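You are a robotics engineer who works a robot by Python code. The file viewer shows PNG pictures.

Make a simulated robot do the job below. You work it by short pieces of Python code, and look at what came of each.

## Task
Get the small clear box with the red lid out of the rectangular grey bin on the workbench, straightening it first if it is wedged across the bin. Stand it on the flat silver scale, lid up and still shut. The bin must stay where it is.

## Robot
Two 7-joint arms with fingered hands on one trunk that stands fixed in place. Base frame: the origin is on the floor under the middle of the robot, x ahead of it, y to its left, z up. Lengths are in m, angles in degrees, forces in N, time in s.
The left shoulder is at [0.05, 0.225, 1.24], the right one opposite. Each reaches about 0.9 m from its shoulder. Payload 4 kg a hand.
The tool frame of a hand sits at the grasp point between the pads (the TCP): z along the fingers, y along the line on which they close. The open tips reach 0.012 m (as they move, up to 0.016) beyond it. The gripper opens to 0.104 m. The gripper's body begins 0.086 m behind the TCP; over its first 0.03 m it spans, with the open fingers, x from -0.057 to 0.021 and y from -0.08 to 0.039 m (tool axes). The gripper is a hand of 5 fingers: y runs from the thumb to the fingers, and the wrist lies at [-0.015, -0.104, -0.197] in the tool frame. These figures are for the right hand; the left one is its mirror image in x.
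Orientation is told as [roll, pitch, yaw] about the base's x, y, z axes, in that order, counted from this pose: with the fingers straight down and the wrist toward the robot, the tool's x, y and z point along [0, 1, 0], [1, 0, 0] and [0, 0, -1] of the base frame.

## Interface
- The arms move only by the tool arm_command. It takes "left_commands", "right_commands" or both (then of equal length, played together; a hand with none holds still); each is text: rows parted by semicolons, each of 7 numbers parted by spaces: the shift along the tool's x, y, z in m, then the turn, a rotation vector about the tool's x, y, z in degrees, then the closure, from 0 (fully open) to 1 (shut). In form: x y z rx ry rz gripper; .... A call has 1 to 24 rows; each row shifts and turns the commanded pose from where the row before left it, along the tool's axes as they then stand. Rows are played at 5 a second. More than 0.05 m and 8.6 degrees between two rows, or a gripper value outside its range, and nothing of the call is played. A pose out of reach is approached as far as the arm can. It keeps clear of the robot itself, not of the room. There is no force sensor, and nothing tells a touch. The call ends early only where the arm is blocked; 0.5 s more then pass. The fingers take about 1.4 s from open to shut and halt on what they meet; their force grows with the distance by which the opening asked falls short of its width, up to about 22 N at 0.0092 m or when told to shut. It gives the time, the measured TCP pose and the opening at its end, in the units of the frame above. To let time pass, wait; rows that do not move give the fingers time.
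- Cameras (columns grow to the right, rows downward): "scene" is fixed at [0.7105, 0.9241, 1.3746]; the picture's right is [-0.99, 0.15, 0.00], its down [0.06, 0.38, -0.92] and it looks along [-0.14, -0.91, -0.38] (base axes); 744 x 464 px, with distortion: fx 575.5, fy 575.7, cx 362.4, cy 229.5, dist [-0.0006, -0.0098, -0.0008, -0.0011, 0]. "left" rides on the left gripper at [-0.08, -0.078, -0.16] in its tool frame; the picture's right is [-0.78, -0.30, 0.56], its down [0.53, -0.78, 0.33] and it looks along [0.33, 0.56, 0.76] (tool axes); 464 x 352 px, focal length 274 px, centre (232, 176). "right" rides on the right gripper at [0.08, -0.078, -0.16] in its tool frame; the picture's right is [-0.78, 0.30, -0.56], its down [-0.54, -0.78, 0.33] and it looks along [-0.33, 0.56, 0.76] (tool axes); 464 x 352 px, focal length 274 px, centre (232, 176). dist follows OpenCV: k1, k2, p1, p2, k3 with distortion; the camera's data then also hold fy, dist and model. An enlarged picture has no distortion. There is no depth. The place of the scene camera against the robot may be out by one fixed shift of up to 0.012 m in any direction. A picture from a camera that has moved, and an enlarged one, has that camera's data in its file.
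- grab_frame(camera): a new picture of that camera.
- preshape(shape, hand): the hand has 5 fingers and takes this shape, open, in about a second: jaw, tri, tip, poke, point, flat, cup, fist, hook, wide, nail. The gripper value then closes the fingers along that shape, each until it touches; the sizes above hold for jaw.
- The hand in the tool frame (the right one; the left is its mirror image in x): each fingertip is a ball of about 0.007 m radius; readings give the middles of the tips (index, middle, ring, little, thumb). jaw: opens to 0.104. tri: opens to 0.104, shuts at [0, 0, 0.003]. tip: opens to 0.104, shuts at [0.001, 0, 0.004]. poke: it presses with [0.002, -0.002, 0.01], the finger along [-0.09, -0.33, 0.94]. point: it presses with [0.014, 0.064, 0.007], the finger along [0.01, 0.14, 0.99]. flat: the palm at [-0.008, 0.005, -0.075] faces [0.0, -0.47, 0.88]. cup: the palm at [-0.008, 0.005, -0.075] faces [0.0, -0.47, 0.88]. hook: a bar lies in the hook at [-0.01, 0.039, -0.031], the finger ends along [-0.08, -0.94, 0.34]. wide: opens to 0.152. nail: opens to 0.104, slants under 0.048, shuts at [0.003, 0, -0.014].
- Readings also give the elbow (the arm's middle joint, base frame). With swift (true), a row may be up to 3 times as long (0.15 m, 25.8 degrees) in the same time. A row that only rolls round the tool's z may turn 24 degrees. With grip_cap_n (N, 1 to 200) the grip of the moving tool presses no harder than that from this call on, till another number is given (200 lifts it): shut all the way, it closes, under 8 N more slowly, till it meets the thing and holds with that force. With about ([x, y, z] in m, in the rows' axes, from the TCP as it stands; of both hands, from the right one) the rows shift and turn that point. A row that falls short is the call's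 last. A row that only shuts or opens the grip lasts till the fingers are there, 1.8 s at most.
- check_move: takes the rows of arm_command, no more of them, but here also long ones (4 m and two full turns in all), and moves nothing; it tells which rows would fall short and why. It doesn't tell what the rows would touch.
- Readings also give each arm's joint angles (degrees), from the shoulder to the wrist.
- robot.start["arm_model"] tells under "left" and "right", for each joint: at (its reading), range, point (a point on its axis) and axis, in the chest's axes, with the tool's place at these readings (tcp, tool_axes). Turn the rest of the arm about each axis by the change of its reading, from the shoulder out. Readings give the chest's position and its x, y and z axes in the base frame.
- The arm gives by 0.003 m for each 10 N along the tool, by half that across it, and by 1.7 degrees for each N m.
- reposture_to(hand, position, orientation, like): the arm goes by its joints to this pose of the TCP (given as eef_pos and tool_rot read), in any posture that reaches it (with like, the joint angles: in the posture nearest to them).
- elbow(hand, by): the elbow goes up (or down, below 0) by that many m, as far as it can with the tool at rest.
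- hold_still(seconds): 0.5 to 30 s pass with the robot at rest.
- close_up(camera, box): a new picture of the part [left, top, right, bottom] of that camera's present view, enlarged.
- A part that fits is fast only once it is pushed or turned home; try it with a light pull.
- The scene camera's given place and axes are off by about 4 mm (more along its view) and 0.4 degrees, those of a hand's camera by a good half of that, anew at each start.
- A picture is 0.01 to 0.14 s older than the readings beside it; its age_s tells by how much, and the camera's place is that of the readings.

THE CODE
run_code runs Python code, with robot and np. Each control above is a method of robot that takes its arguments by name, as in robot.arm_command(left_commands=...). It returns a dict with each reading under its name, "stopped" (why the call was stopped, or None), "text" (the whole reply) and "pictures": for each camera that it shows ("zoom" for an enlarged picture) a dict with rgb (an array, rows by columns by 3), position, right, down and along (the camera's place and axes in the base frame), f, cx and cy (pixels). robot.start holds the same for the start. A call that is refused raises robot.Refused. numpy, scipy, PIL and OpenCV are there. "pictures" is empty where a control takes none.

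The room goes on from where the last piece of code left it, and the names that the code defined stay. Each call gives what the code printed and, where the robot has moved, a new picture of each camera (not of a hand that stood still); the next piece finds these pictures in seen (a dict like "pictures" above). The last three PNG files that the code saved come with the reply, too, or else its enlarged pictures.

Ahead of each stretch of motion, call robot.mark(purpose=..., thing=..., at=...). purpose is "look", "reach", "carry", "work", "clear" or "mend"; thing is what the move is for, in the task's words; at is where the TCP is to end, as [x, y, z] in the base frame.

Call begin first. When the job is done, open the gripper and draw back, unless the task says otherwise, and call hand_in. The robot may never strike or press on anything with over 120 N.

Request:
begin()

```text
The code runs in /workdir/runs/start0.
t: 0.0
left_eef_pos: [0.4578, 0.3038, 1.2313]
left_tool_rot: [0.0, -0.1, 12.8]
left_opening: 0.1036
left_shape: jaw
left_fingertips: [[-0.0069, 0.0573, 0.0028], [0.0114, 0.0591, 0.0038], [0.028, 0.0595, 0.001], [0.0434, 0.0568, -0.0185], [-0.0005, -0.0592, 0.0021]]
left_joint angles: [-11.4, 122.4, 32.9, 122.4, 93.9, -68.9, 64.0]
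left_elbow: [0.1039, 0.5181, 1.4297]
right_eef_pos: [0.6399, -0.1838, 1.2638]
right_tool_rot: [0.0, 0.0, 12.6]
right_opening: 0.1035
right_shape: jaw
right_fingertips: [[0.006, 0.0577, 0.0033], [-0.0101, 0.0591, 0.0036], [-0.0284, 0.0596, 0.0], [-0.043, 0.0567, -0.0189], [0.0008, -0.0593, 0.0021]]
right_joint angles: [88.3, 30.6, -46.6, 82.2, 60.5, -99.4, 25.6]
right_elbow: [0.3597, -0.391, 1.2406]
chest position: [0.001, -0.0004, 1.2406]
chest axes: [[1.0, 0.0, 0.0], [0.0, 1.0, 0.0], [0.0, 0.0, 1.0]]
at 0 s; pictures: scene, right, left
```

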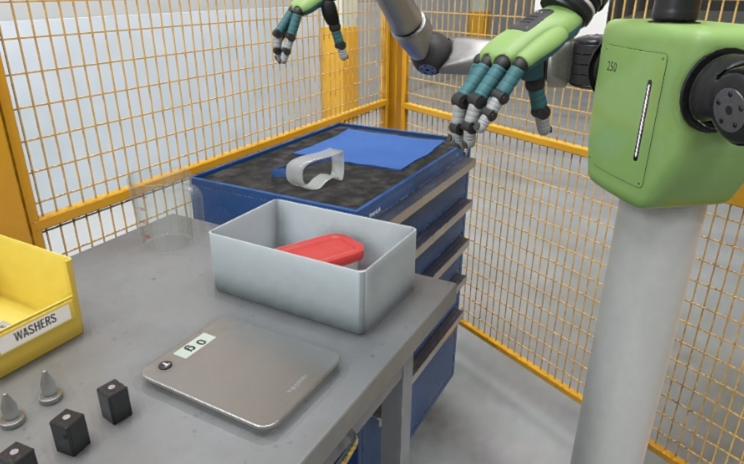

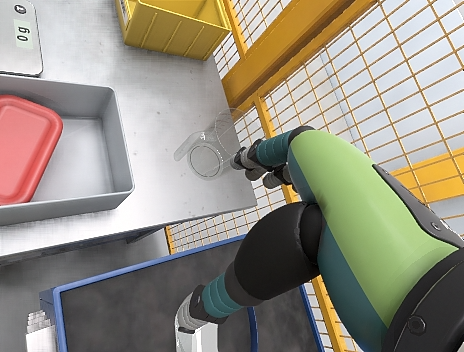

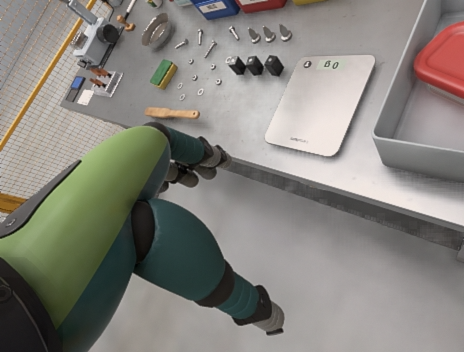

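```python
import pickle, os
from PIL import Image
S=robot.start
print(S.keys())
for k,p in S['pictures'].items():
    print(k,{kk:(np.round(v,4).tolist() if kk!='rgb' and not isinstance(v,str) else None) for kk,v in p.items()})
print(S['arm_model'])
z1=robot.close_up(camera='scene',box=[190,170,440,345])
z2=robot.close_up(camera='right',box=[0,60,180,240])
z3=robot.close_up(camera='left',box=[344,0,464,190])
for z in (z1,z2,z3):
    p=z['pictures']['zoom']; print(p['rgb'].shape,{kk:v for kk,v in p.items() if kk!='rgb'})
```

```text
dict_keys(['stopped', 'text', 't', 'left_eef_pos', 'left_tool_rot', 'left_opening', 'left_shape', 'left_fingertips', 'left_joint angles', 'left_elbow', 'right_eef_pos', 'right_tool_rot', 'right_opening', 'right_shape', 'right_fingertips', 'right_joint angles', 'right_elbow', 'chest position', 'chest axes', 'pictures', 'arm_model'])
scene {'position': [0.7105, 0.9241, 1.3746], 'right': [-0.988, 0.1543, 0.0], 'down': [0.0592, 0.3789, -0.9235], 'along': [-0.1425, -0.9125, -0.3835], 'f': 575.5, 'cx': 362.4, 'cy': 229.5, 'fy': 575.7, 'dist': [-0.0006, -0.0098, -0.0008, -0.0011, 0.0], 'model': None, 'age_s': 0.024, 'rgb': None}
right {'position': [0.5466, -0.1224, 1.4241], 'right': [0.4591, -0.6933, 0.5554], 'down': [-0.6416, -0.6913, -0.3325], 'along': [0.6145, -0.2037, -0.7622], 'f': 274.1, 'cx': 232.0, 'cy': 176.0, 'age_s': 0.021, 'rgb': None}
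left {'position': [0.3992, 0.2088, 1.3889], 'right': [-0.1187, -0.8219, -0.5571], 'down': [-0.8743, 0.3525, -0.3337], 'along': [0.4706, 0.4475, -0.7604], 'f': 274.1, 'cx': 232.0, 'cy': 176.0, 'age_s': 0.018, 'rgb': None}
{'left': {'at': [-11.36, 122.44, 32.92, 122.36, 93.88, -68.86, 63.95], 'range': [[-66.0, 170.0], [-23.0, 147.0], [-147.0, 147.0], [2.0, 144.0], [-164.0, 164.0], [-115.0, 115.0], [-172.0, 172.0]], 'point': [[0.05, 0.155, 0.0], [0.05, 0.225, 0.0], [0.0611, 0.3136, 0.0552], [0.1052, 0.5146, 0.1897], [0.1923, 0.452, 0.1973], [0.3527, 0.2954, 0.1881], [0.385, 0.3026, 0.1442]], 'axis': [[0.0, -1.0, 0.0], [0.9804, 0.0, -0.1969], [-0.1056, -0.844, -0.5259], [0.3934, 0.4502, -0.8016], [-0.7149, 0.698, 0.0412], [-0.6034, -0.5861, -0.5408], [-0.5874, -0.132, 0.7984]], 'slides': [False, False, False, False, False, False, False], 'tcp': [0.458, 0.3036, -0.0091], 'tool_axes': [[-0.2196, 0.9756, -0.0003], [0.9756, 0.2196, 0.0003], [0.0004, -0.0002, -1.0]]}, 'right': {'at': [88.25, 30.65, -46.62, 82.18, 60.52, -99.37, 25.61], 'range': [[-66.0, 170.0], [-23.0, 147.0], [-147.0, 147.0], [2.0, 144.0], [-164.0, 164.0], [-115.0, 115.0], [-172.0, 172.0]], 'point': [[0.05, -0.155, 0.0], [0.05, -0.225, 0.0], [0.1403, -0.2785, -0.0028], [0.3588, -0.3909, 0.0043], [0.4281, -0.3446, 0.0722], [0.5413, -0.2212, 0.2215], [0.5736, -0.214, 0.1776]], 'axis': [[0.0, -1.0, 0.0], [-0.0305, 0.0, -0.9995], [0.8599, -0.5097, -0.0262], [-0.3278, -0.591, 0.7371], [0.5047, 0.55, 0.6654], [0.534, -0.8045, 0.2601], [0.5872, 0.1315, -0.7987]], 'slides': [False, False, False, False, False, False, False], 'tcp': [0.6399, -0.1837, 0.0243], 'tool_axes': [[-0.2185, 0.9758, 0.0001], [0.9758, 0.2185, -0.0001], [-0.0001, 0.0, -1.0]]}}
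(462, 744, 3) {'position': array([0.7105, 0.9241, 1.3746]), 'right': array([-0.988 ,  0.1543,  0.    ]), 'down': array([ 0.0592,  0.3789, -0.9235]), 'along': array([-0.1425, -0.9125, -0.3835]), 'f': 1518.1, 'cx': 496.6, 'cy': 156.9, 'age_s': 0.024}
(352, 464, 3) {'position': array([ 0.5466, -0.1224,  1.4241]), 'right': array([ 0.4591, -0.6933,  0.5554]), 'down': array([-0.6416, -0.6913, -0.3325]), 'along': array([ 0.6145, -0.2037, -0.7622]), 'f': 536.0, 'cx': 453.7, 'cy': 226.8, 'age_s': 0.021}
(352, 464, 3) {'position': array([0.3992, 0.2088, 1.3889]), 'right': array([-0.1187, -0.8219, -0.5571]), 'down': array([-0.8743,  0.3525, -0.3337]), 'along': array([ 0.4706,  0.4475, -0.7604]), 'f': 507.8, 'cx': 34.2, 'cy': 326.1, 'age_s': 0.018}
at 0 s; pictures: 002_zoom.png, 003_zoom.png, 004_zoom.png
```

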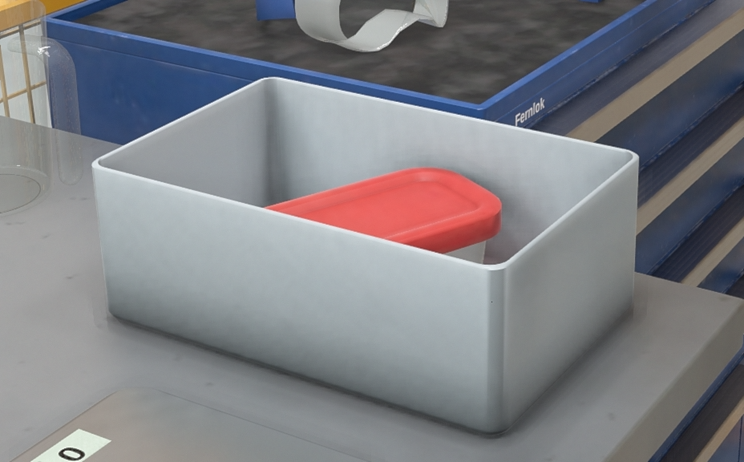

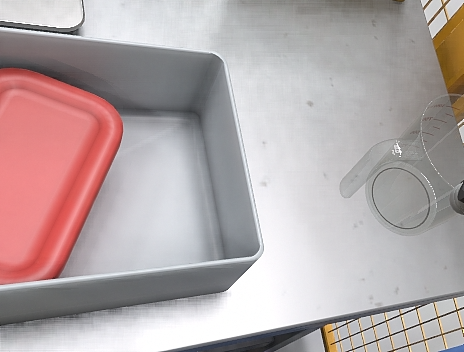

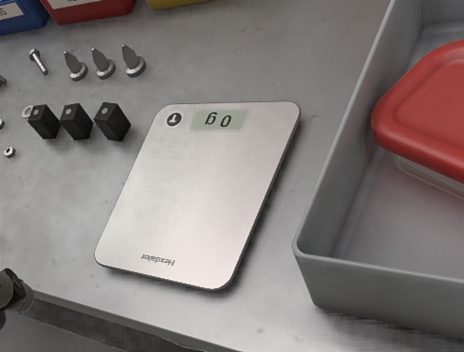

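```python
import cv2
def ray(p,u,v):
    if 'dist' in p and p.get('dist') is not None:
        K=np.array([[p['f'],0,p['cx']],[0,p.get('fy',p['f']),p['cy']],[0,0,1]])
        x,y=cv2.undistortPoints(np.array([[[u,v]]],float),K,np.array(p['dist'],float))[0,0]
    else:
        x=(u-p['cx'])/p['f']; y=(v-p['cy'])/p['f']
    d=np.array(p['along'])+x*np.array(p['right'])+y*np.array(p['down'])
    return np.array(p['position'],float),d/np.linalg.norm(d)
def onz(p,u,v,z):
    o,d=ray(p,u,v); return o+d*(z-o[2])/d[2]
def tri(*obs):
    A=np.zeros((3,3));b=np.zeros(3);rs=[]
    for p,u,v in obs:
        o,d=ray(p,u,v);M=np.eye(3)-np.outer(d,d);A+=M;b+=M@o;rs.append((o,M))
    X=np.linalg.solve(A,b)
    return X,[round(float(np.linalg.norm(M@(X-o))),4) for o,M in rs]
def proj(p,X):
    X=np.atleast_2d(X)-np.array(p['position'])
    z=X@np.array(p['along'])
    return np.c_[p['cx']+p['f']*(X@np.array(p['right']))/z,p['cy']+p['f']*(X@np.array(p['down']))/z]
def zoom(cam,box,name=None,scale=2):
    p=robot.close_up(camera=cam,box=box)['pictures']['zoom']
    return p
def show(p,name,scale=2,grid=50,polys=(),pts=()):
    im=cv2.resize(np.ascontiguousarray(p['rgb']),None,fx=scale,fy=scale,interpolation=cv2.INTER_CUBIC)
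    h,w=p['rgb'].shape[:2]
    if grid:
        for x in range(0,w,grid):
            cv2.line(im,(int((x+.5)*scale),0),(int((x+.5)*scale),8),(255,255,0),1); cv2.putText(im,str(x),(int(x*scale)+2,20),0,0.4,(255,255,0),1)
        for y in range(0,h,grid):
            cv2.line(im,(0,int((y+.5)*scale)),(8,int((y+.5)*scale)),(255,255,0),1); cv2.putText(im,str(y),(10,int(y*scale)+4),0,0.4,(255,255,0),1)
    for P,col in polys:
        uv=(proj(p,P)+.5)*scale
        cv2.polylines(im,[np.round(uv*8).astype(np.int32)],True,col,1,cv2.LINE_AA,3)
    for X,col in pts:
        for uv in (proj(p,X)+.5)*scale: cv2.circle(im,(int(uv[0]),int(uv[1])),3,col,-1)
    Image.fromarray(im).save(name)
Zs=z1['pictures']['zoom'];Zr=z2['pictures']['zoom'];Zl=z3['pictures']['zoom']
Zs2=zoom('scene',[270,210,394,287]); Zr2=zoom('right',[0,85,150,199+30]); Zl2=zoom('left',[370,10,464,110])
Zs3=zoom('scene',[130,300,360,444])
show(Zs2,'a.png',1.5);show(Zr2,'b.png');show(Zl2,'c.png')
```

```text
at 0 s; pictures: a.png, b.png, c.png
```

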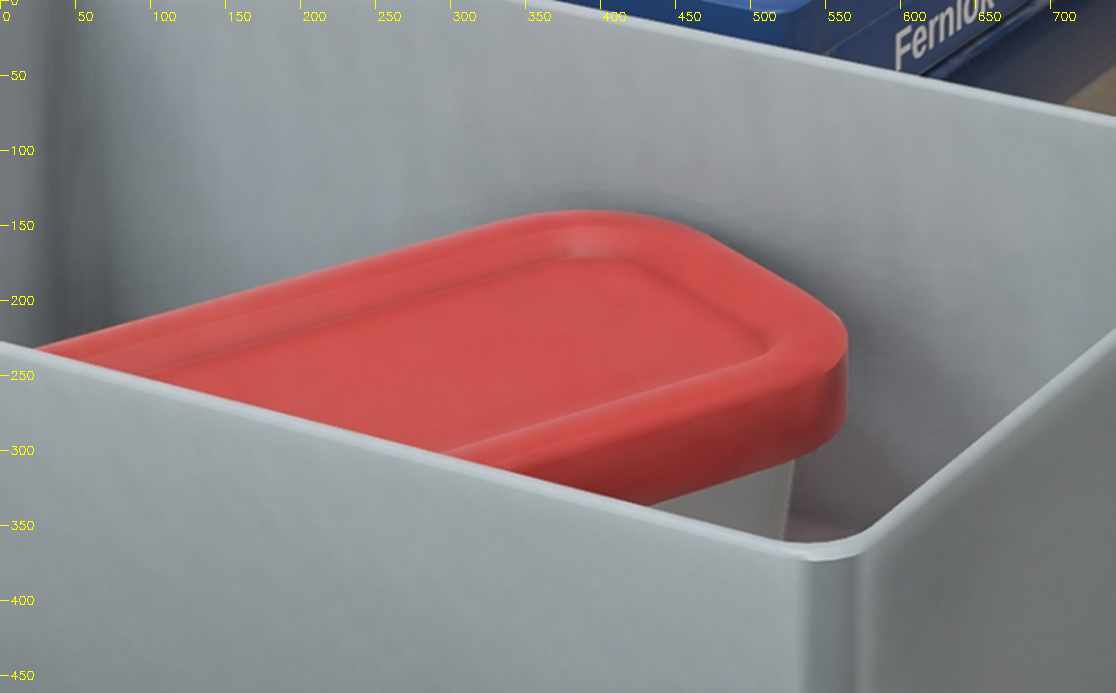

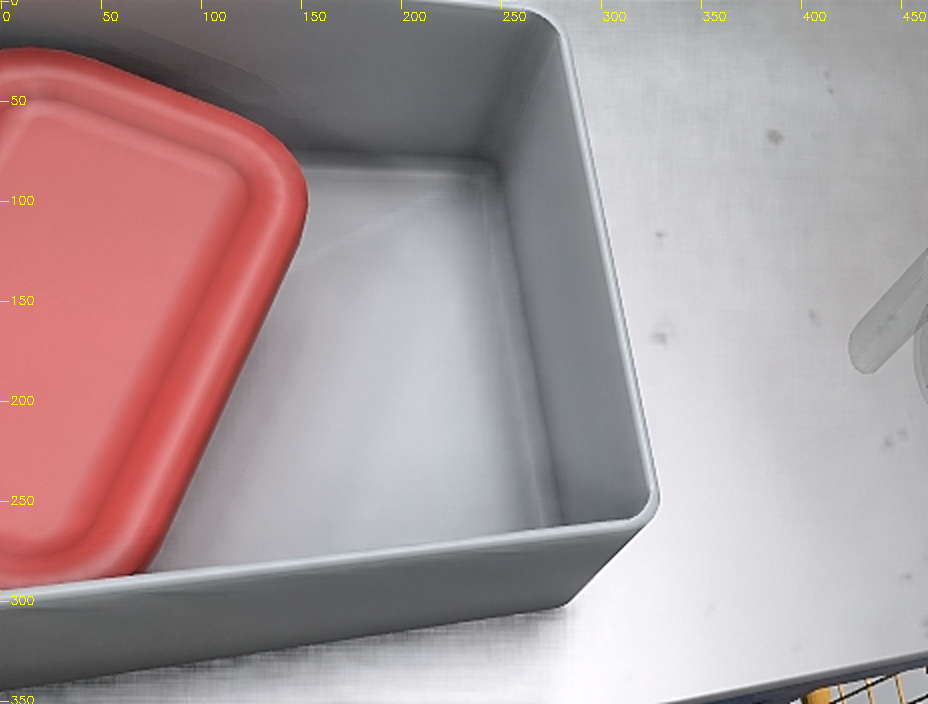

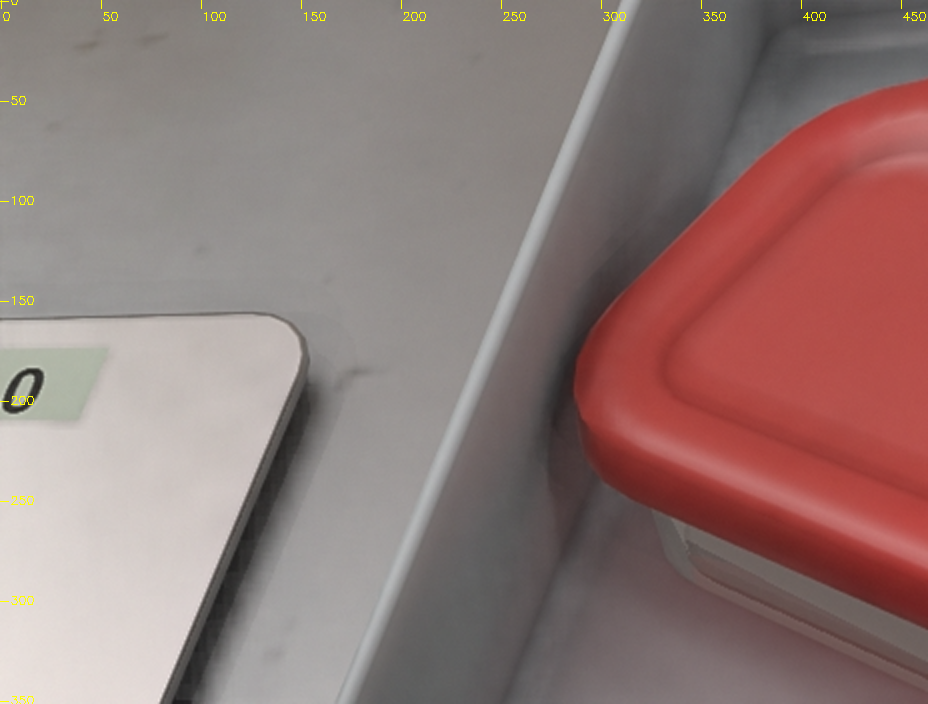

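```python
np.set_printoptions(precision=4,suppress=True)
print('+x+y',tri((Zs,95,163),(Zr,220,56)))
print('+x-y',tri((Zs,268,79),(Zr,260,253)))
print('-x+y',tri((Zs,496,267),(Zl,297,250)))
print('-x+y bottom',tri((Zs,496,436),(Zl,315,305)))
show(Zs3,'a.png',1.5);show(Zl,'b.png',2);show(Zs,'c.png',1.5)
```

```text
+x+y (array([0.8264, 0.024 , 1.0108]), [0.004, 0.004])
+x-y (array([ 0.7181, -0.1163,  1.0104]), [0.0044, 0.0044])
-x+y (array([0.601 , 0.1986, 1.0079]), [0.004, 0.004])
-x+y bottom (array([0.6004, 0.1999, 0.901 ]), [0.0029, 0.0029])
at 0 s; pictures: a.png, b.png, c.png
```

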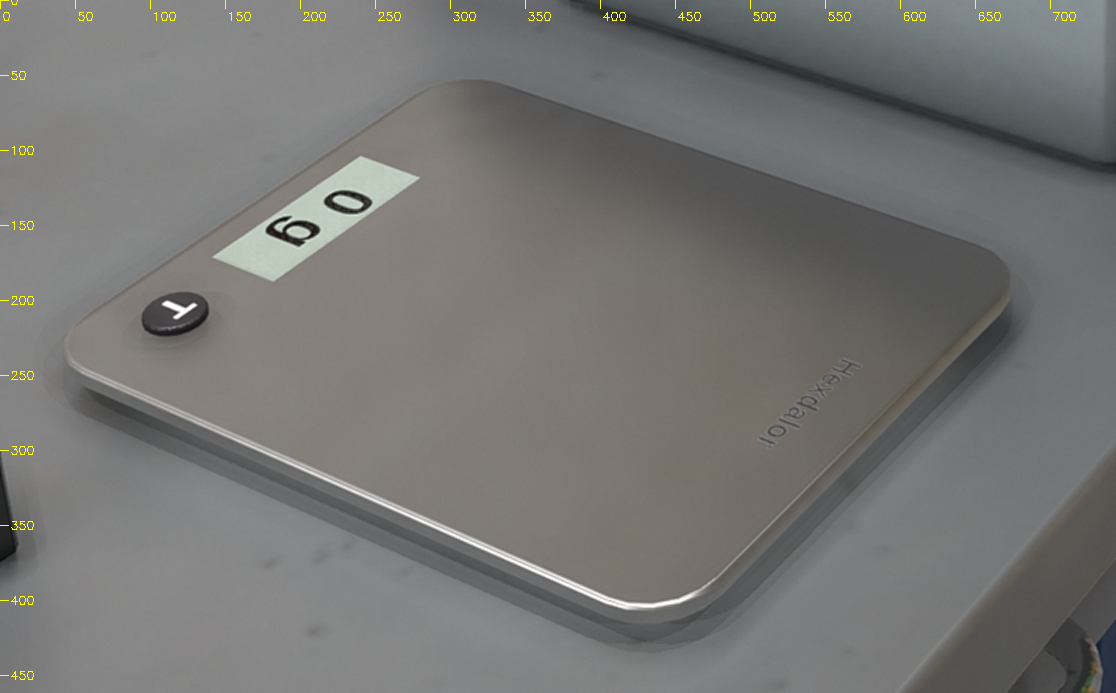

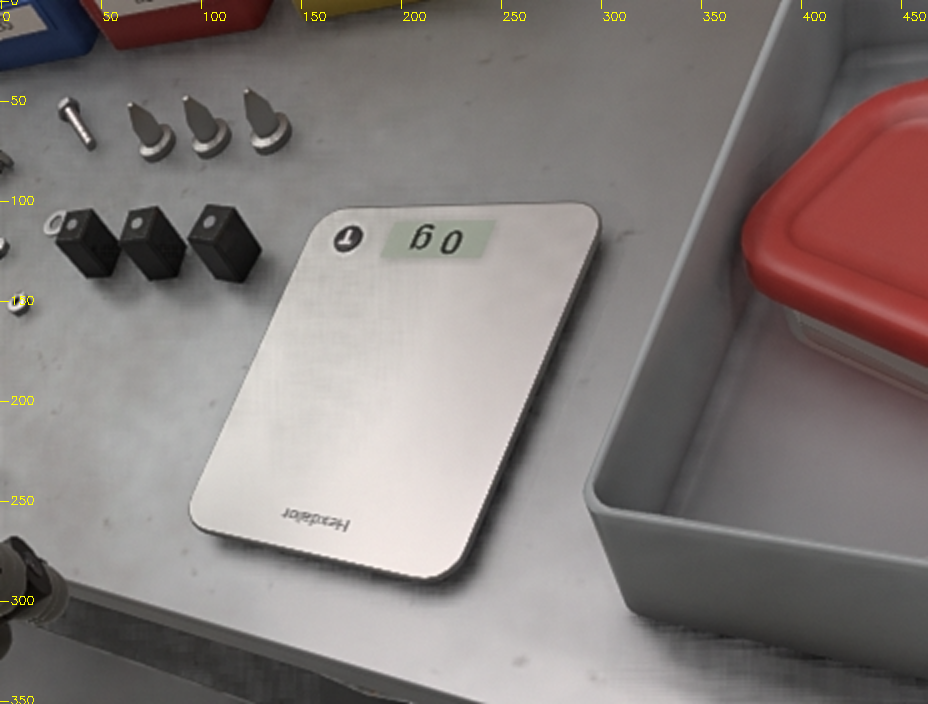

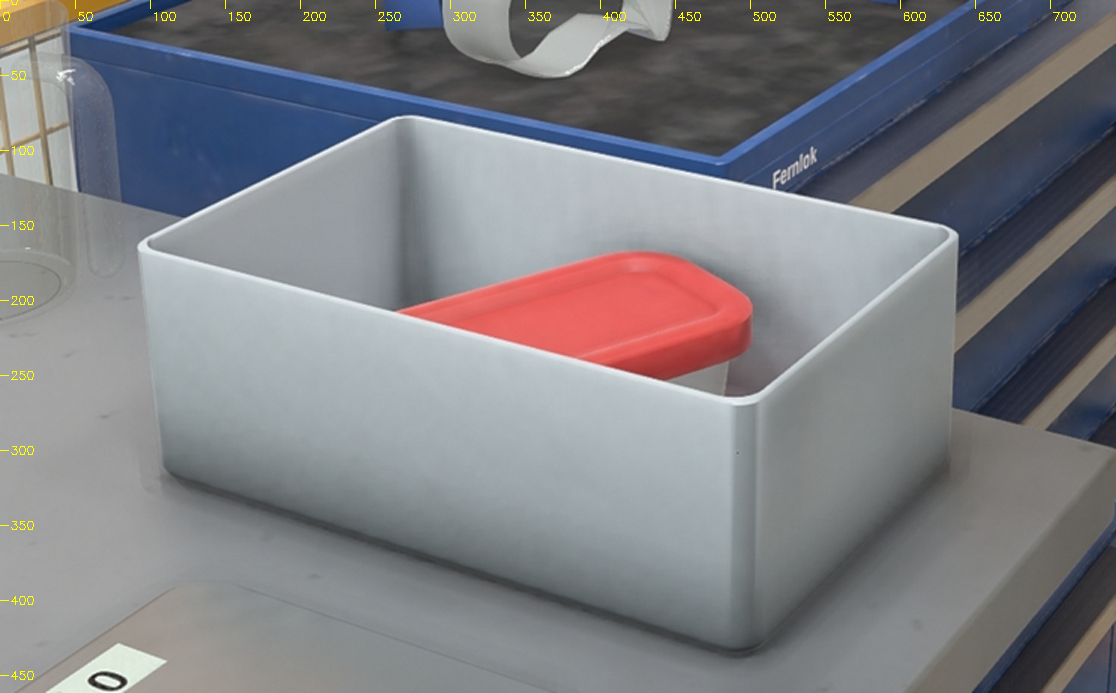

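```python
Zr3=zoom('right',[0,0,110,83]); Zl3=zoom('left',[290,40,380,108]); Zs4=zoom('scene',[140,315,264,392])
show(Zr3,'a.png',2);show(Zl3,'b.png',2);show(Zs4,'c.png',1.5)
```

```text
at 0 s; pictures: a.png, b.png, c.png
```

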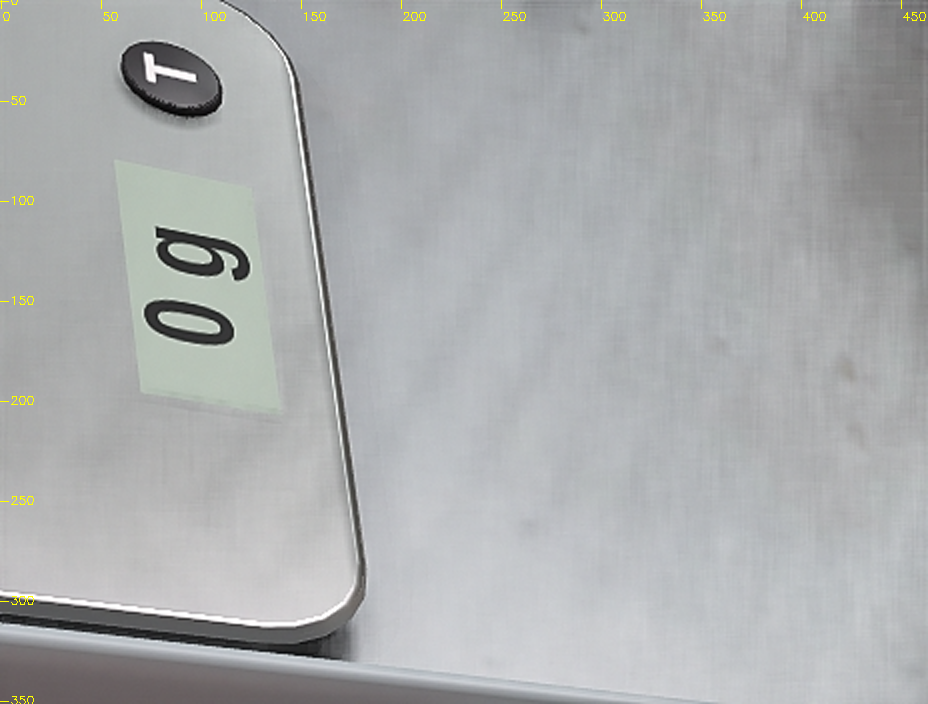

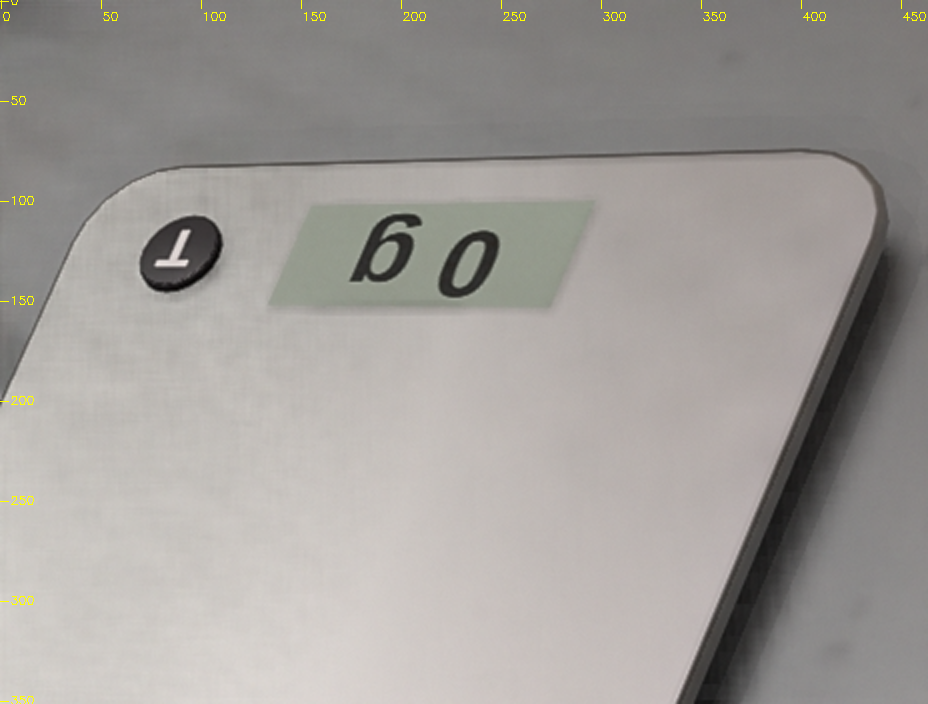

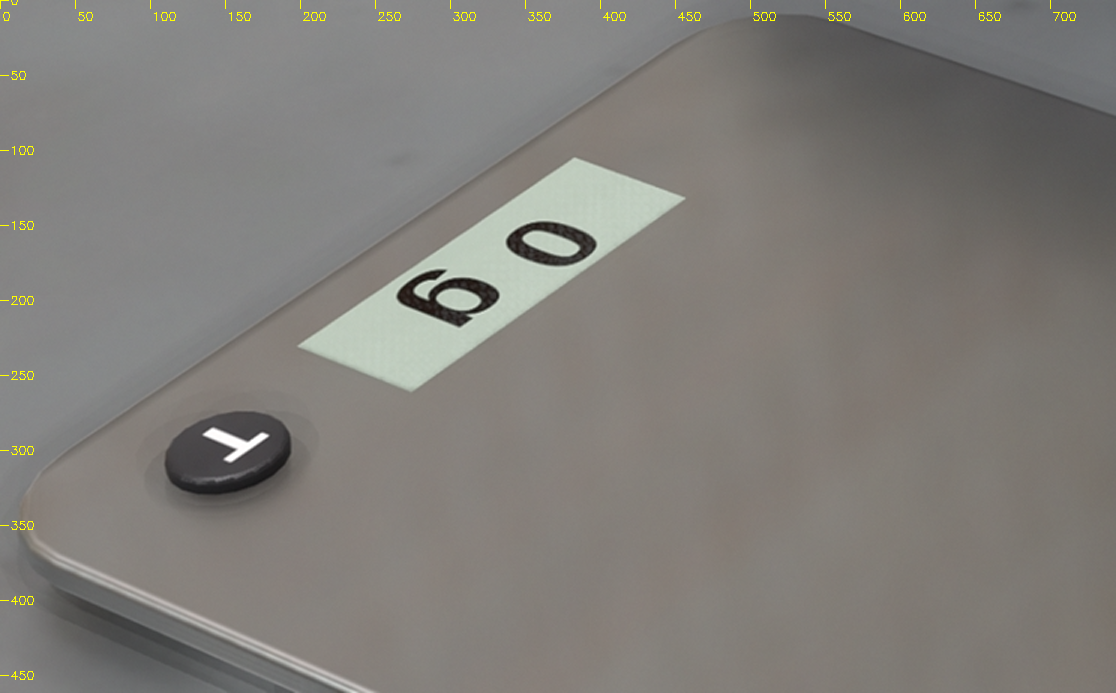

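```python
F={'A':((125.5,93),(154.5,102),(198,230.5)),'B':((141,206),(297,100),(383,104.5)),'C':((70,196),(276,153),(457,131.5)),'D':((57,79.5),(134,152.5),(274.5,261)),'T':((75,33.5),(86,130),(164,298))}
for k,(r,l,s) in F.items():
    print(k,tri((Zr3,*r),(Zl3,*l)),tri((Zr3,*r),(Zl3,*l),(Zs4,*s)))
# lid outlines
def redmask(p):
    a=p['rgb'].astype(float); return (a[...,0]-0.5*(a[...,1]+a[...,2]))/(a.sum(2)/3+10)
def redcont(p,th=0.3):
    m=(redmask(p)>th).astype(np.uint8)
    cs,_=cv2.findContours(m,cv2.RETR_EXTERNAL,cv2.CHAIN_APPROX_NONE)
    c=max(cs,key=cv2.contourArea)[:,0,:]; return c
ims=[]
for p in (Zs2,Zr2,Zl2):
    c=redcont(p); im=p['rgb'].copy(); im[c[:,1],c[:,0]]=(0,255,0); ims.append(im)
W=np.zeros((462+352,928,3),np.uint8); W[:462,:744]=ims[0];W[462:,:464]=ims[1];W[462:,464:]=ims[2]
Image.fromarray(W).save('a.png')
```

```text
A (array([0.8673, 0.229 , 0.9257]), [0.001, 0.001]) (array([0.8677, 0.2309, 0.9211]), [0.0032, 0.003, 0.0054])
B (array([0.8314, 0.1824, 0.9255]), [0.0012, 0.0012]) (array([0.8312, 0.184 , 0.9212]), [0.0035, 0.0029, 0.0055])
C (array([0.8119, 0.1963, 0.9259]), [0.001, 0.001]) (array([0.8124, 0.1983, 0.9207]), [0.0031, 0.0032, 0.0052])
D (array([0.8485, 0.2431, 0.9254]), [0.0011, 0.0011]) (array([0.849 , 0.2453, 0.9206]), [0.0033, 0.003, 0.0053])
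T (array([0.8695, 0.2571, 0.9288]), [0.001, 0.001]) (array([0.8705, 0.2595, 0.9235]), [0.0032, 0.0033, 0.0055])
at 0 s; pictures: a.png
```

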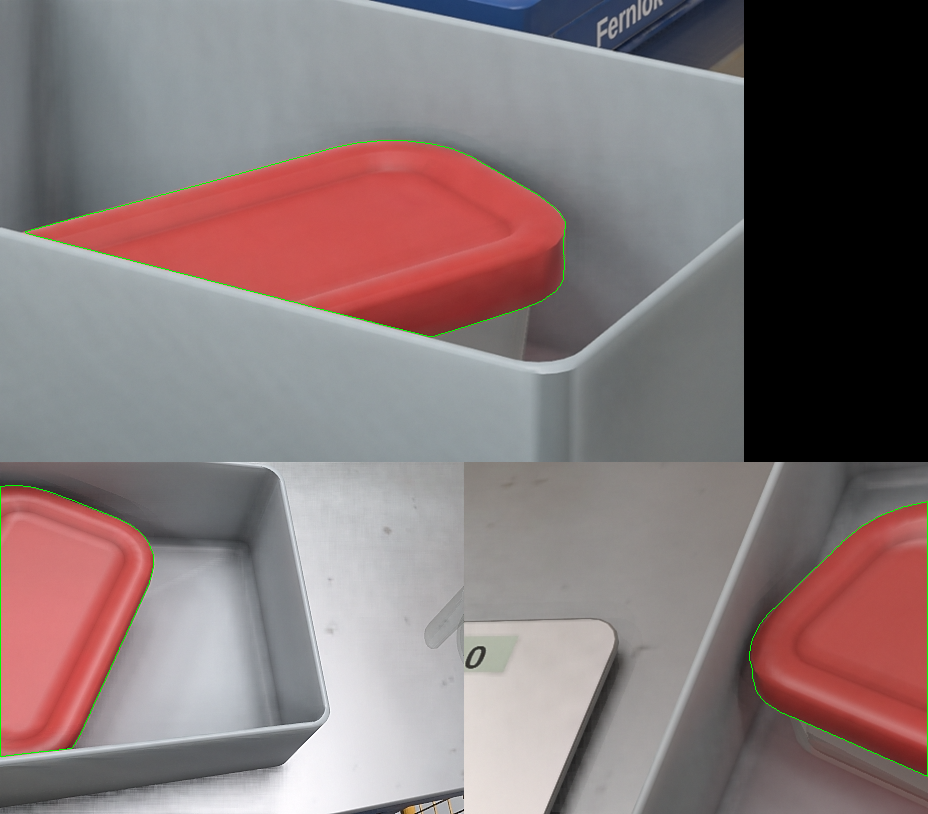

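```python
from scipy.optimize import least_squares
from scipy.spatial.transform import Rotation as Rot
from scipy.spatial import ConvexHull
def adj(p,d):
    q=dict(p); R=Rot.from_rotvec(d[3:6]).as_matrix()
    q['position']=np.array(p['position'])+d[:3]
    for k in('right','down','along'): q[k]=R@np.array(p[k])
    return q
def rrect(cx,cy,yaw,L,W,r,z,n=10):
    P=[]
    for sx,sy,a0 in((1,1,0),(-1,1,90),(-1,-1,180),(1,-1,270)):
        a=np.radians(a0+np.linspace(0,90,n))
        P.append(np.c_[sx*(L/2-r)+r*np.cos(a),sy*(W/2-r)+r*np.sin(a)])
    P=np.vstack(P);c,s=np.cos(np.radians(yaw)),np.sin(np.radians(yaw))
    return np.c_[cx+c*P[:,0]-s*P[:,1],cy+s*P[:,0]+c*P[:,1],np.full(len(P),z)]
def lidpts(q):
    cx,cy,yaw,L,W,r,zt,h,e=q
    P=[rrect(cx,cy,yaw,L,W,r,zt-h)]
    for a in np.radians([0,22,45,68,90]):
        i=e*(1-np.cos(a)); P.append(rrect(cx,cy,yaw,L-2*i,W-2*i,r-i,zt-e+e*np.sin(a)))
    return np.vstack(P)
def hulld(p,P,uv):
    h=ConvexHull(proj(p,P)); return (uv@h.equations[:,:2].T+h.equations[:,2]).max(1)
def lined(p,A,B,uv):
    a,b=proj(p,np.array([A,B]));n=np.array([b[1]-a[1],a[0]-b[0]]);n/=np.linalg.norm(n);return (np.array(uv)-a)@n
cs=redcont(Zs2);cs=cs[(cs[:,1]<228+(cs[:,0])*(340-228)/440-5)][::12].astype(float)
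cr=redcont(Zr2);cr=cr[(cr[:,0]>2)&(cr[:,1]<283)][::8].astype(float)
cl=redcont(Zl2);cl=cl[(cl[:,0]<460)][::8].astype(float)
def px(l,s): return (np.array(l,float)+.5)/s-.5
rim=[('s',Zs2,'+v',px([(0,347),(400,446),(780,547)],1.5)),('s',Zs2,'-v',px([(540,3),(800,57),(1110,121)],1.5)),('s',Zs2,'-u',px([(880,527),(1110,338)],1.5)),
('s',Zs,'+u',px([(160,235),(385,122)],1.5)),('s',Zs,'+v',px([(160,255),(720,394)],1.5)),('s',Zs,'-v',px([(430,119),(935,227)],1.5)),
('r',Zr2,'+u',px([(572,60),(652,480)],2)),('r',Zr2,'-v',px([(0,594),(620,524)],2)),('r',Zr,'+v',px([(0,29),(205,52)],1)),
('l',Zl2,'+v',px([(628,5),(346,698)],2)),('l',Zl,'-u',px([(620,511),(925,559)],2))]
bot=[('s',Zs,'+v',px([(180,478),(720,651)],1.5)),('s',Zs,'-u',px([(775,640),(945,470)],1.5)),('r',Zr2,'-v',px([(0,689),(560,607)],2)),('l',Zl,'-u',px([(640,615),(925,670)],2))]
def side(b,k,z,grow=0):
    cx,cy,yaw,L,W=b[:5];L=L+2*grow;W=W+2*grow
    u=np.array([np.cos(np.radians(yaw)),np.sin(np.radians(yaw)),0]);v=np.array([-u[1],u[0],0]);c=np.array([cx,cy,z])
    s=1 if k[0]=='+' else -1
    return (c+s*u*L/2-v*W/2,c+s*u*L/2+v*W/2) if k[1]=='u' else (c+s*v*W/2-u*L/2,c+s*v*W/2+u*L/2)
def res(x):
    D={'s':x[0:6],'r':x[6:12],'l':x[12:18]};b=x[18:26];q=x[26:35];X=x[35:].reshape(-1,3)
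    R=[x[0:3]/0.008,x[3:6]/0.006,x[6:9]/0.002,x[9:12]/0.004,x[12:15]/0.002,x[15:18]/0.004]
    for c,p,uv in(('s',Zs2,cs),('r',Zr2,cr),('l',Zl2,cl)):
        R.append(hulld(adj(p,D[c]),lidpts(q),uv)/p['f']/0.001)
    for c,p,k,uv in rim: R.append(lined(adj(p,D[c]),*side(b,k,b[5]),uv)/p['f']/0.0007)
    for c,p,k,uv in bot: R.append(lined(adj(p,D[c]),*side(b,k,b[6],b[7]),uv)/p['f']/0.002)
    for Xi,(r,l,s) in zip(X,F.values()):
        for c,p,uv in(('r',Zr3,r),('l',Zl3,l),('s',Zs4,s)): R.append((proj(adj(p,D[c]),Xi)[0]-uv)/p['f']/0.0007)
    R.append([(q[8]-0.004)/0.002,b[7]/0.003])
    return np.concatenate(R)
X0=np.array([tri((Zr3,*r),(Zl3,*l))[0] for r,l,s in F.values()])
x0=np.r_[np.zeros(18),0.66,0.041,-37.7,0.29,0.18,1.012,0.905,0, 0.66,0.05,30,0.16,0.1,0.018,0.97,0.015,0.004,X0.ravel()]
sol=least_squares(res,x0,x_scale=np.r_[np.ones(20)*.001,1,np.ones(7)*.001,1,np.ones(21)*.001],loss='soft_l1')
x=sol.x;print(sol.cost,len(sol.fun));print(x[:18].reshape(3,6));print('bin',x[18:26]);print('lid',x[26:35]);print(x[35:].reshape(-1,3))
DS,DR,DL=x[0:6],x[6:12],x[12:18];B=x[18:26];Q=x[26:35]
def overl(p,name,scale=2,Q=Q):
    show(p,name,scale,polys=[(rrect(*B[:5],0.008,B[5]),(0,255,0)),(rrect(*B[:5],0.008,B[6]),(0,120,255)),(rrect(*Q[:6],Q[6]-Q[8]),(255,255,0)),(rrect(*Q[:6],Q[6]-Q[7]),(0,255,255))])
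overl(adj(Zs,DS),'a.png',1.5);overl(adj(Zr2,DR),'b.png');overl(adj(Zl,DL),'c.png')
```

```text
22.521323617221036 238
[[ 0.0052 -0.0057  0.0026  0.0032 -0.0008  0.0031]
 [-0.0001 -0.0004 -0.0001 -0.0034  0.0003 -0.0004]
 [-0.0002  0.0008 -0.      0.0022  0.0006  0.0008]]
bin [  0.6641   0.0403 -38.0237   0.2942   0.1842   1.0087   0.9031   0.0014]
lid [ 0.6638  0.0409 27.2095  0.1662  0.096   0.0292  0.9707  0.0152 -0.0003]
[[0.8712 0.2308 0.9197]
 [0.8349 0.1838 0.9195]
 [0.8157 0.1981 0.9194]
 [0.8523 0.2452 0.9193]
 [0.8738 0.2595 0.9223]]
at 0 s; pictures: a.png, b.png, c.png
```

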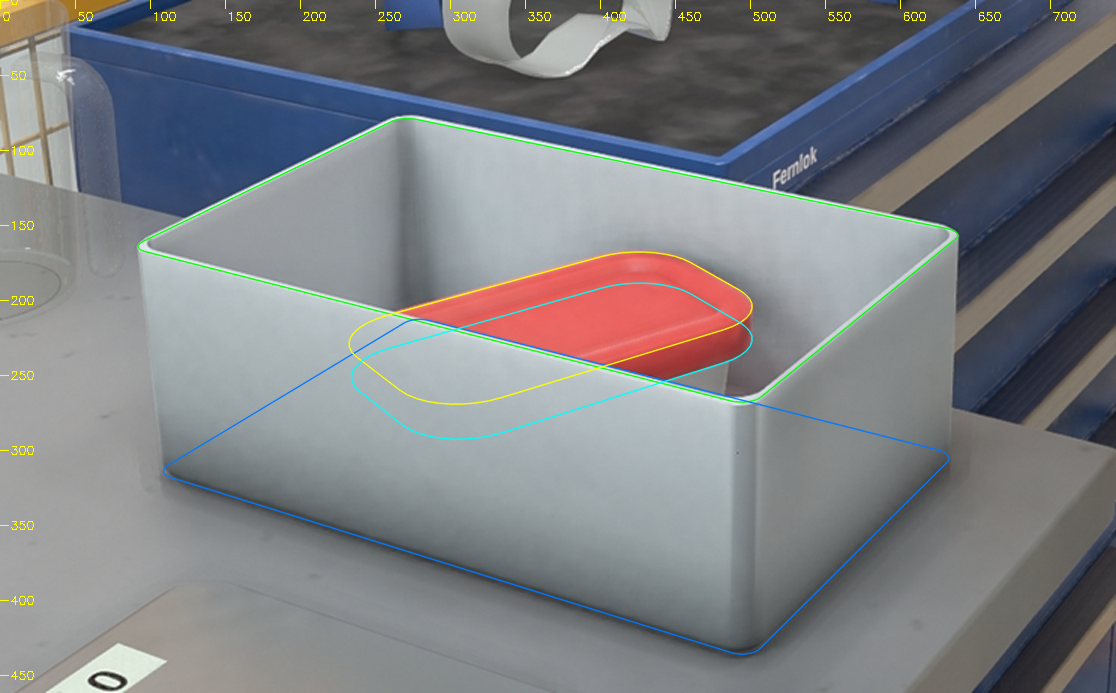

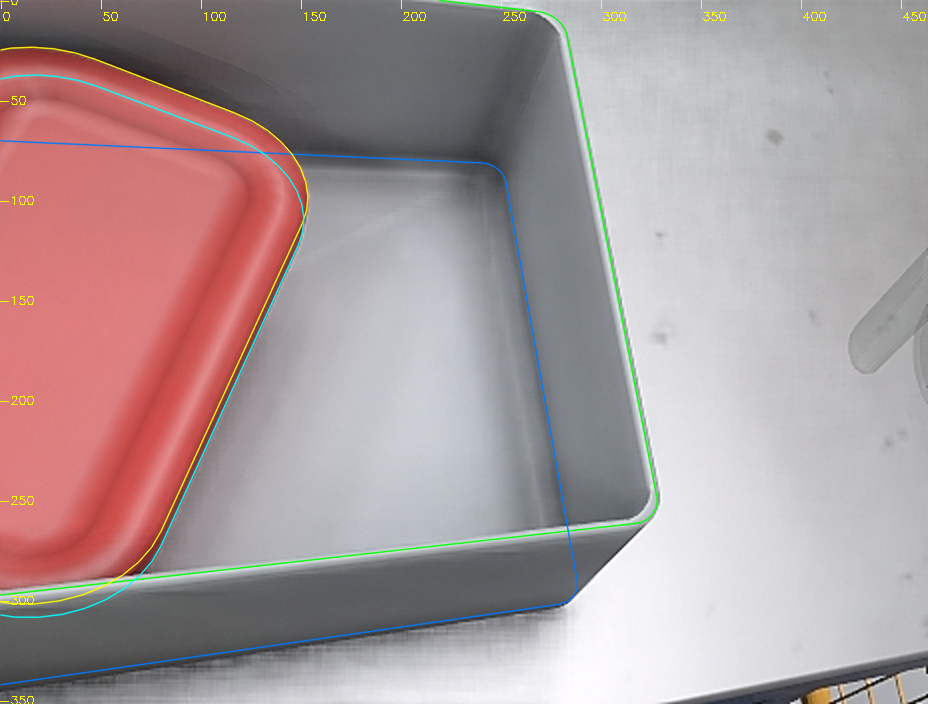

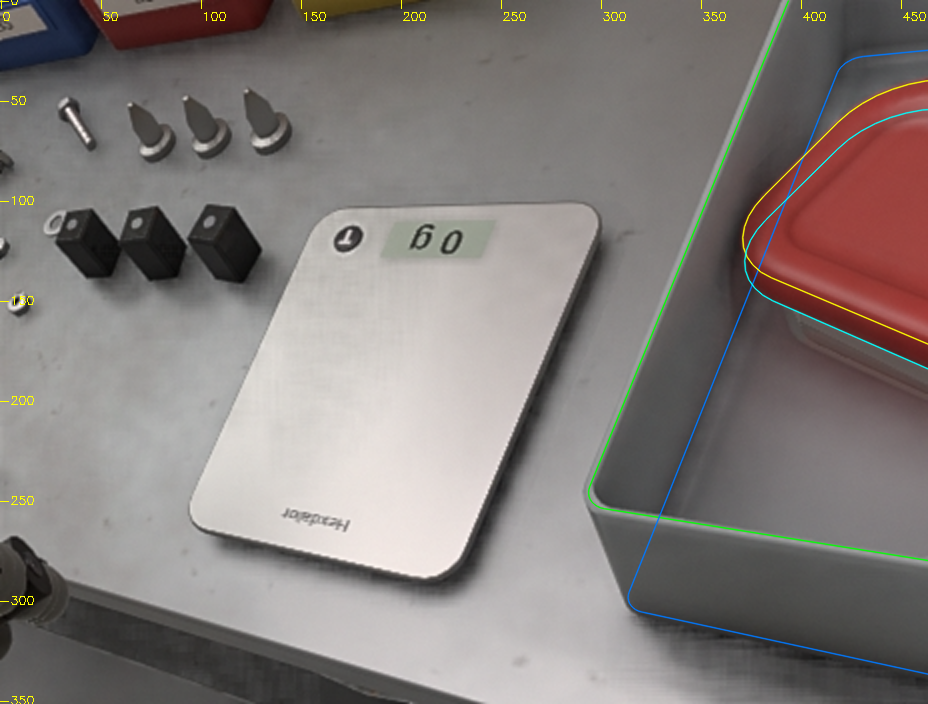

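```python
Zh=zoom('scene',[420,0,620,160]); Zh2=zoom('scene',[250,0,374,77])
show(Zh,'a.png',1.5);show(Zh2,'b.png',1.5)
pl=adj(Zl,DL);ps=adj(Zs3,DS)
zt=0.9193
for n,uv in dict(far1=(350,207),far2=(570,202),r1=(595,235),r2=(465,555),n1=(420,577),n2=(215,533),l1=(192,503),l2=(312,228)).items():
    print(n,onz(pl,*px(uv,2),zt))
for n,uv in dict(far1=(90,318),far2=(425,92),r1=(520,87),r2=(985,243),n1=(995,305),n2=(715,580),l1=(600,600),l2=(85,372)).items():
    print(n,onz(ps,*px(uv,1.5),zt))
```

```text
far1 [0.9007 0.2509 0.9193]
far2 [0.8219 0.1504 0.9193]
r1 [0.7944 0.1475 0.9193]
r2 [0.6512 0.257  0.9193]
n1 [0.649  0.2801 0.9193]
n2 [0.725  0.3795 0.9193]
l1 [0.7516 0.3894 0.9193]
l2 [0.9015 0.2753 0.9193]
far1 [0.9    0.2548 0.9193]
far2 [0.8185 0.1493 0.9193]
r1 [0.7893 0.1508 0.9193]
r2 [0.6541 0.2568 0.9193]
n1 [0.6545 0.2865 0.9193]
n2 [0.7327 0.3851 0.9193]
l1 [0.7597 0.3879 0.9193]
l2 [0.8968 0.2792 0.9193]
at 0 s; pictures: a.png, b.png
```

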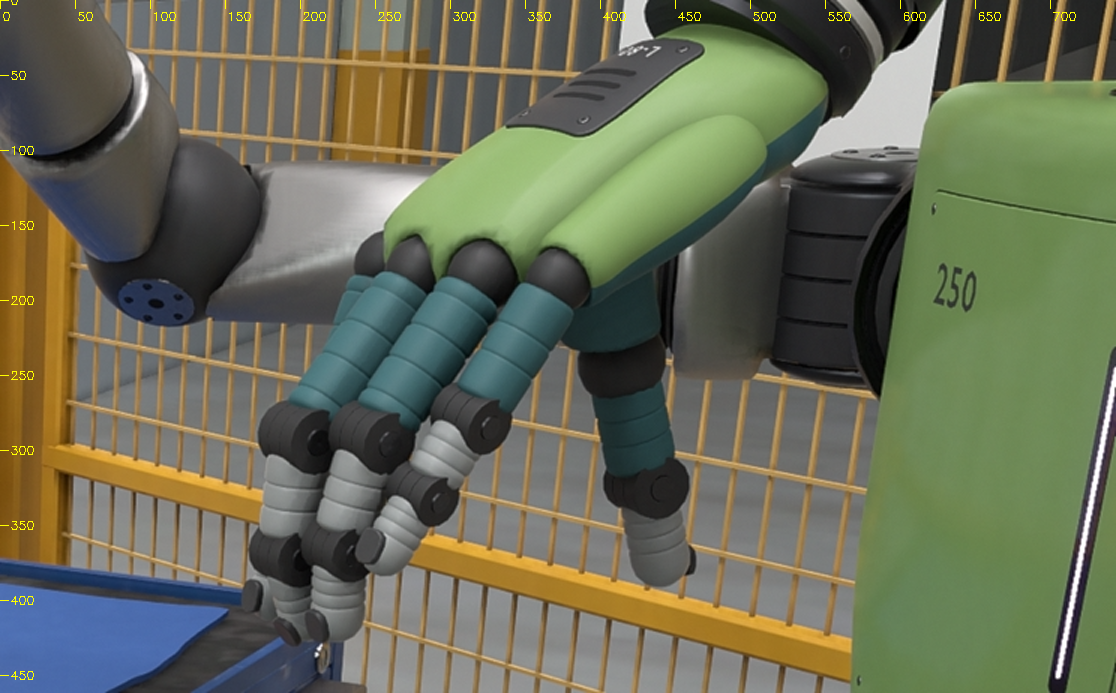

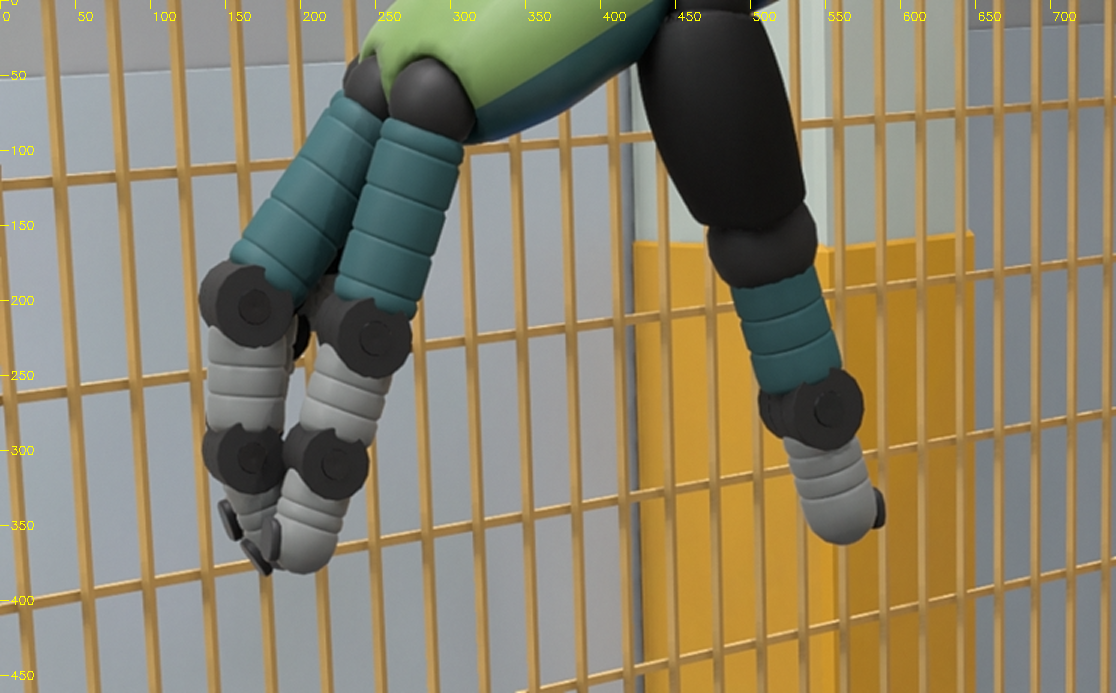

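```python
R0=np.array([[0,1,0],[1,0,0],[0,0,-1.]])
def Rt(rpy): return Rot.from_euler('xyz',rpy,degrees=True).as_matrix()@R0
def mkrows(p0,R_0,poses):
    rows=[];p=np.array(p0,float);R=R_0
    for P,Rn,g in poses:
        d=R.T@(np.array(P)-p); w=Rot.from_matrix(R.T@Rn).as_rotvec(degrees=True)
        rows.append(' '.join(f'{v:.5f}' for v in d)+' '+' '.join(f'{v:.3f}' for v in w)+f' {g:.3f}')
        p=np.array(P,float);R=Rn
    return '; '.join(rows)
Y=lambda y:Rt([0,0,y])
p0=np.array(S['left_eef_pos']);Rs=Rt(S['left_tool_rot'])
U=np.array([np.cos(np.radians(B[2])),np.sin(np.radians(B[2])),0]);V=np.array([-U[1],U[0],0])
G=np.array([Q[0],Q[1],0.965])
for sh in (0,0.02,0.035):
    E=G-U*sh
    poses=[(G+[0,0,0.1],Y(-62.8),0),(G,Y(-62.8),0),((G+E)/2,Y(-95),0),(E,Y(-128),0),(E+[0,0,0.135],Y(-128),0),([0.767,0.275,1.1],Y(-38),0),([0.767,0.275,0.98],Y(-38),0)]
    r=robot.check_move(left_commands=mkrows(p0,Rs,poses));print(sh,r['text'])
```

```text
0 left hand would fall short: row 1, 2, 3, 4, 5, 6, 7 (row 1: joint 1, 2 at its end (1 is at the shoulder); short by 0.071 m and 14.0 degrees; another posture of the arm reaches the last pose)
left fingertips at the last pose, as now bent (base frame): [[0.809, 0.234, 0.976], [0.82, 0.246, 0.975], [0.831, 0.259, 0.979], [0.838, 0.273, 0.998], [0.72, 0.31, 0.977]]
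0.02 left hand would fall short: row 1, 2, 3, 4, 5, 6, 7 (row 1: joint 1, 2 at its end (1 is at the shoulder); short by 0.071 m and 14.0 degrees; another posture of the arm reaches the last pose)
left fingertips at the last pose, as now bent (base frame): [[0.809, 0.234, 0.976], [0.82, 0.246, 0.975], [0.831, 0.259, 0.979], [0.838, 0.273, 0.998], [0.72, 0.311, 0.977]]
0.035 left hand would fall short: row 1, 2, 3, 4, 5, 6, 7 (row 1: joint 1, 2 at its end (1 is at the shoulder); short by 0.071 m and 14.0 degrees; another posture of the arm reaches the last pose)
left fingertips at the last pose, as now bent (base frame): [[0.809, 0.234, 0.976], [0.82, 0.246, 0.975], [0.831, 0.259, 0.979], [0.838, 0.273, 0.998], [0.72, 0.31, 0.977]]
at 0 s; pictures: scene
```

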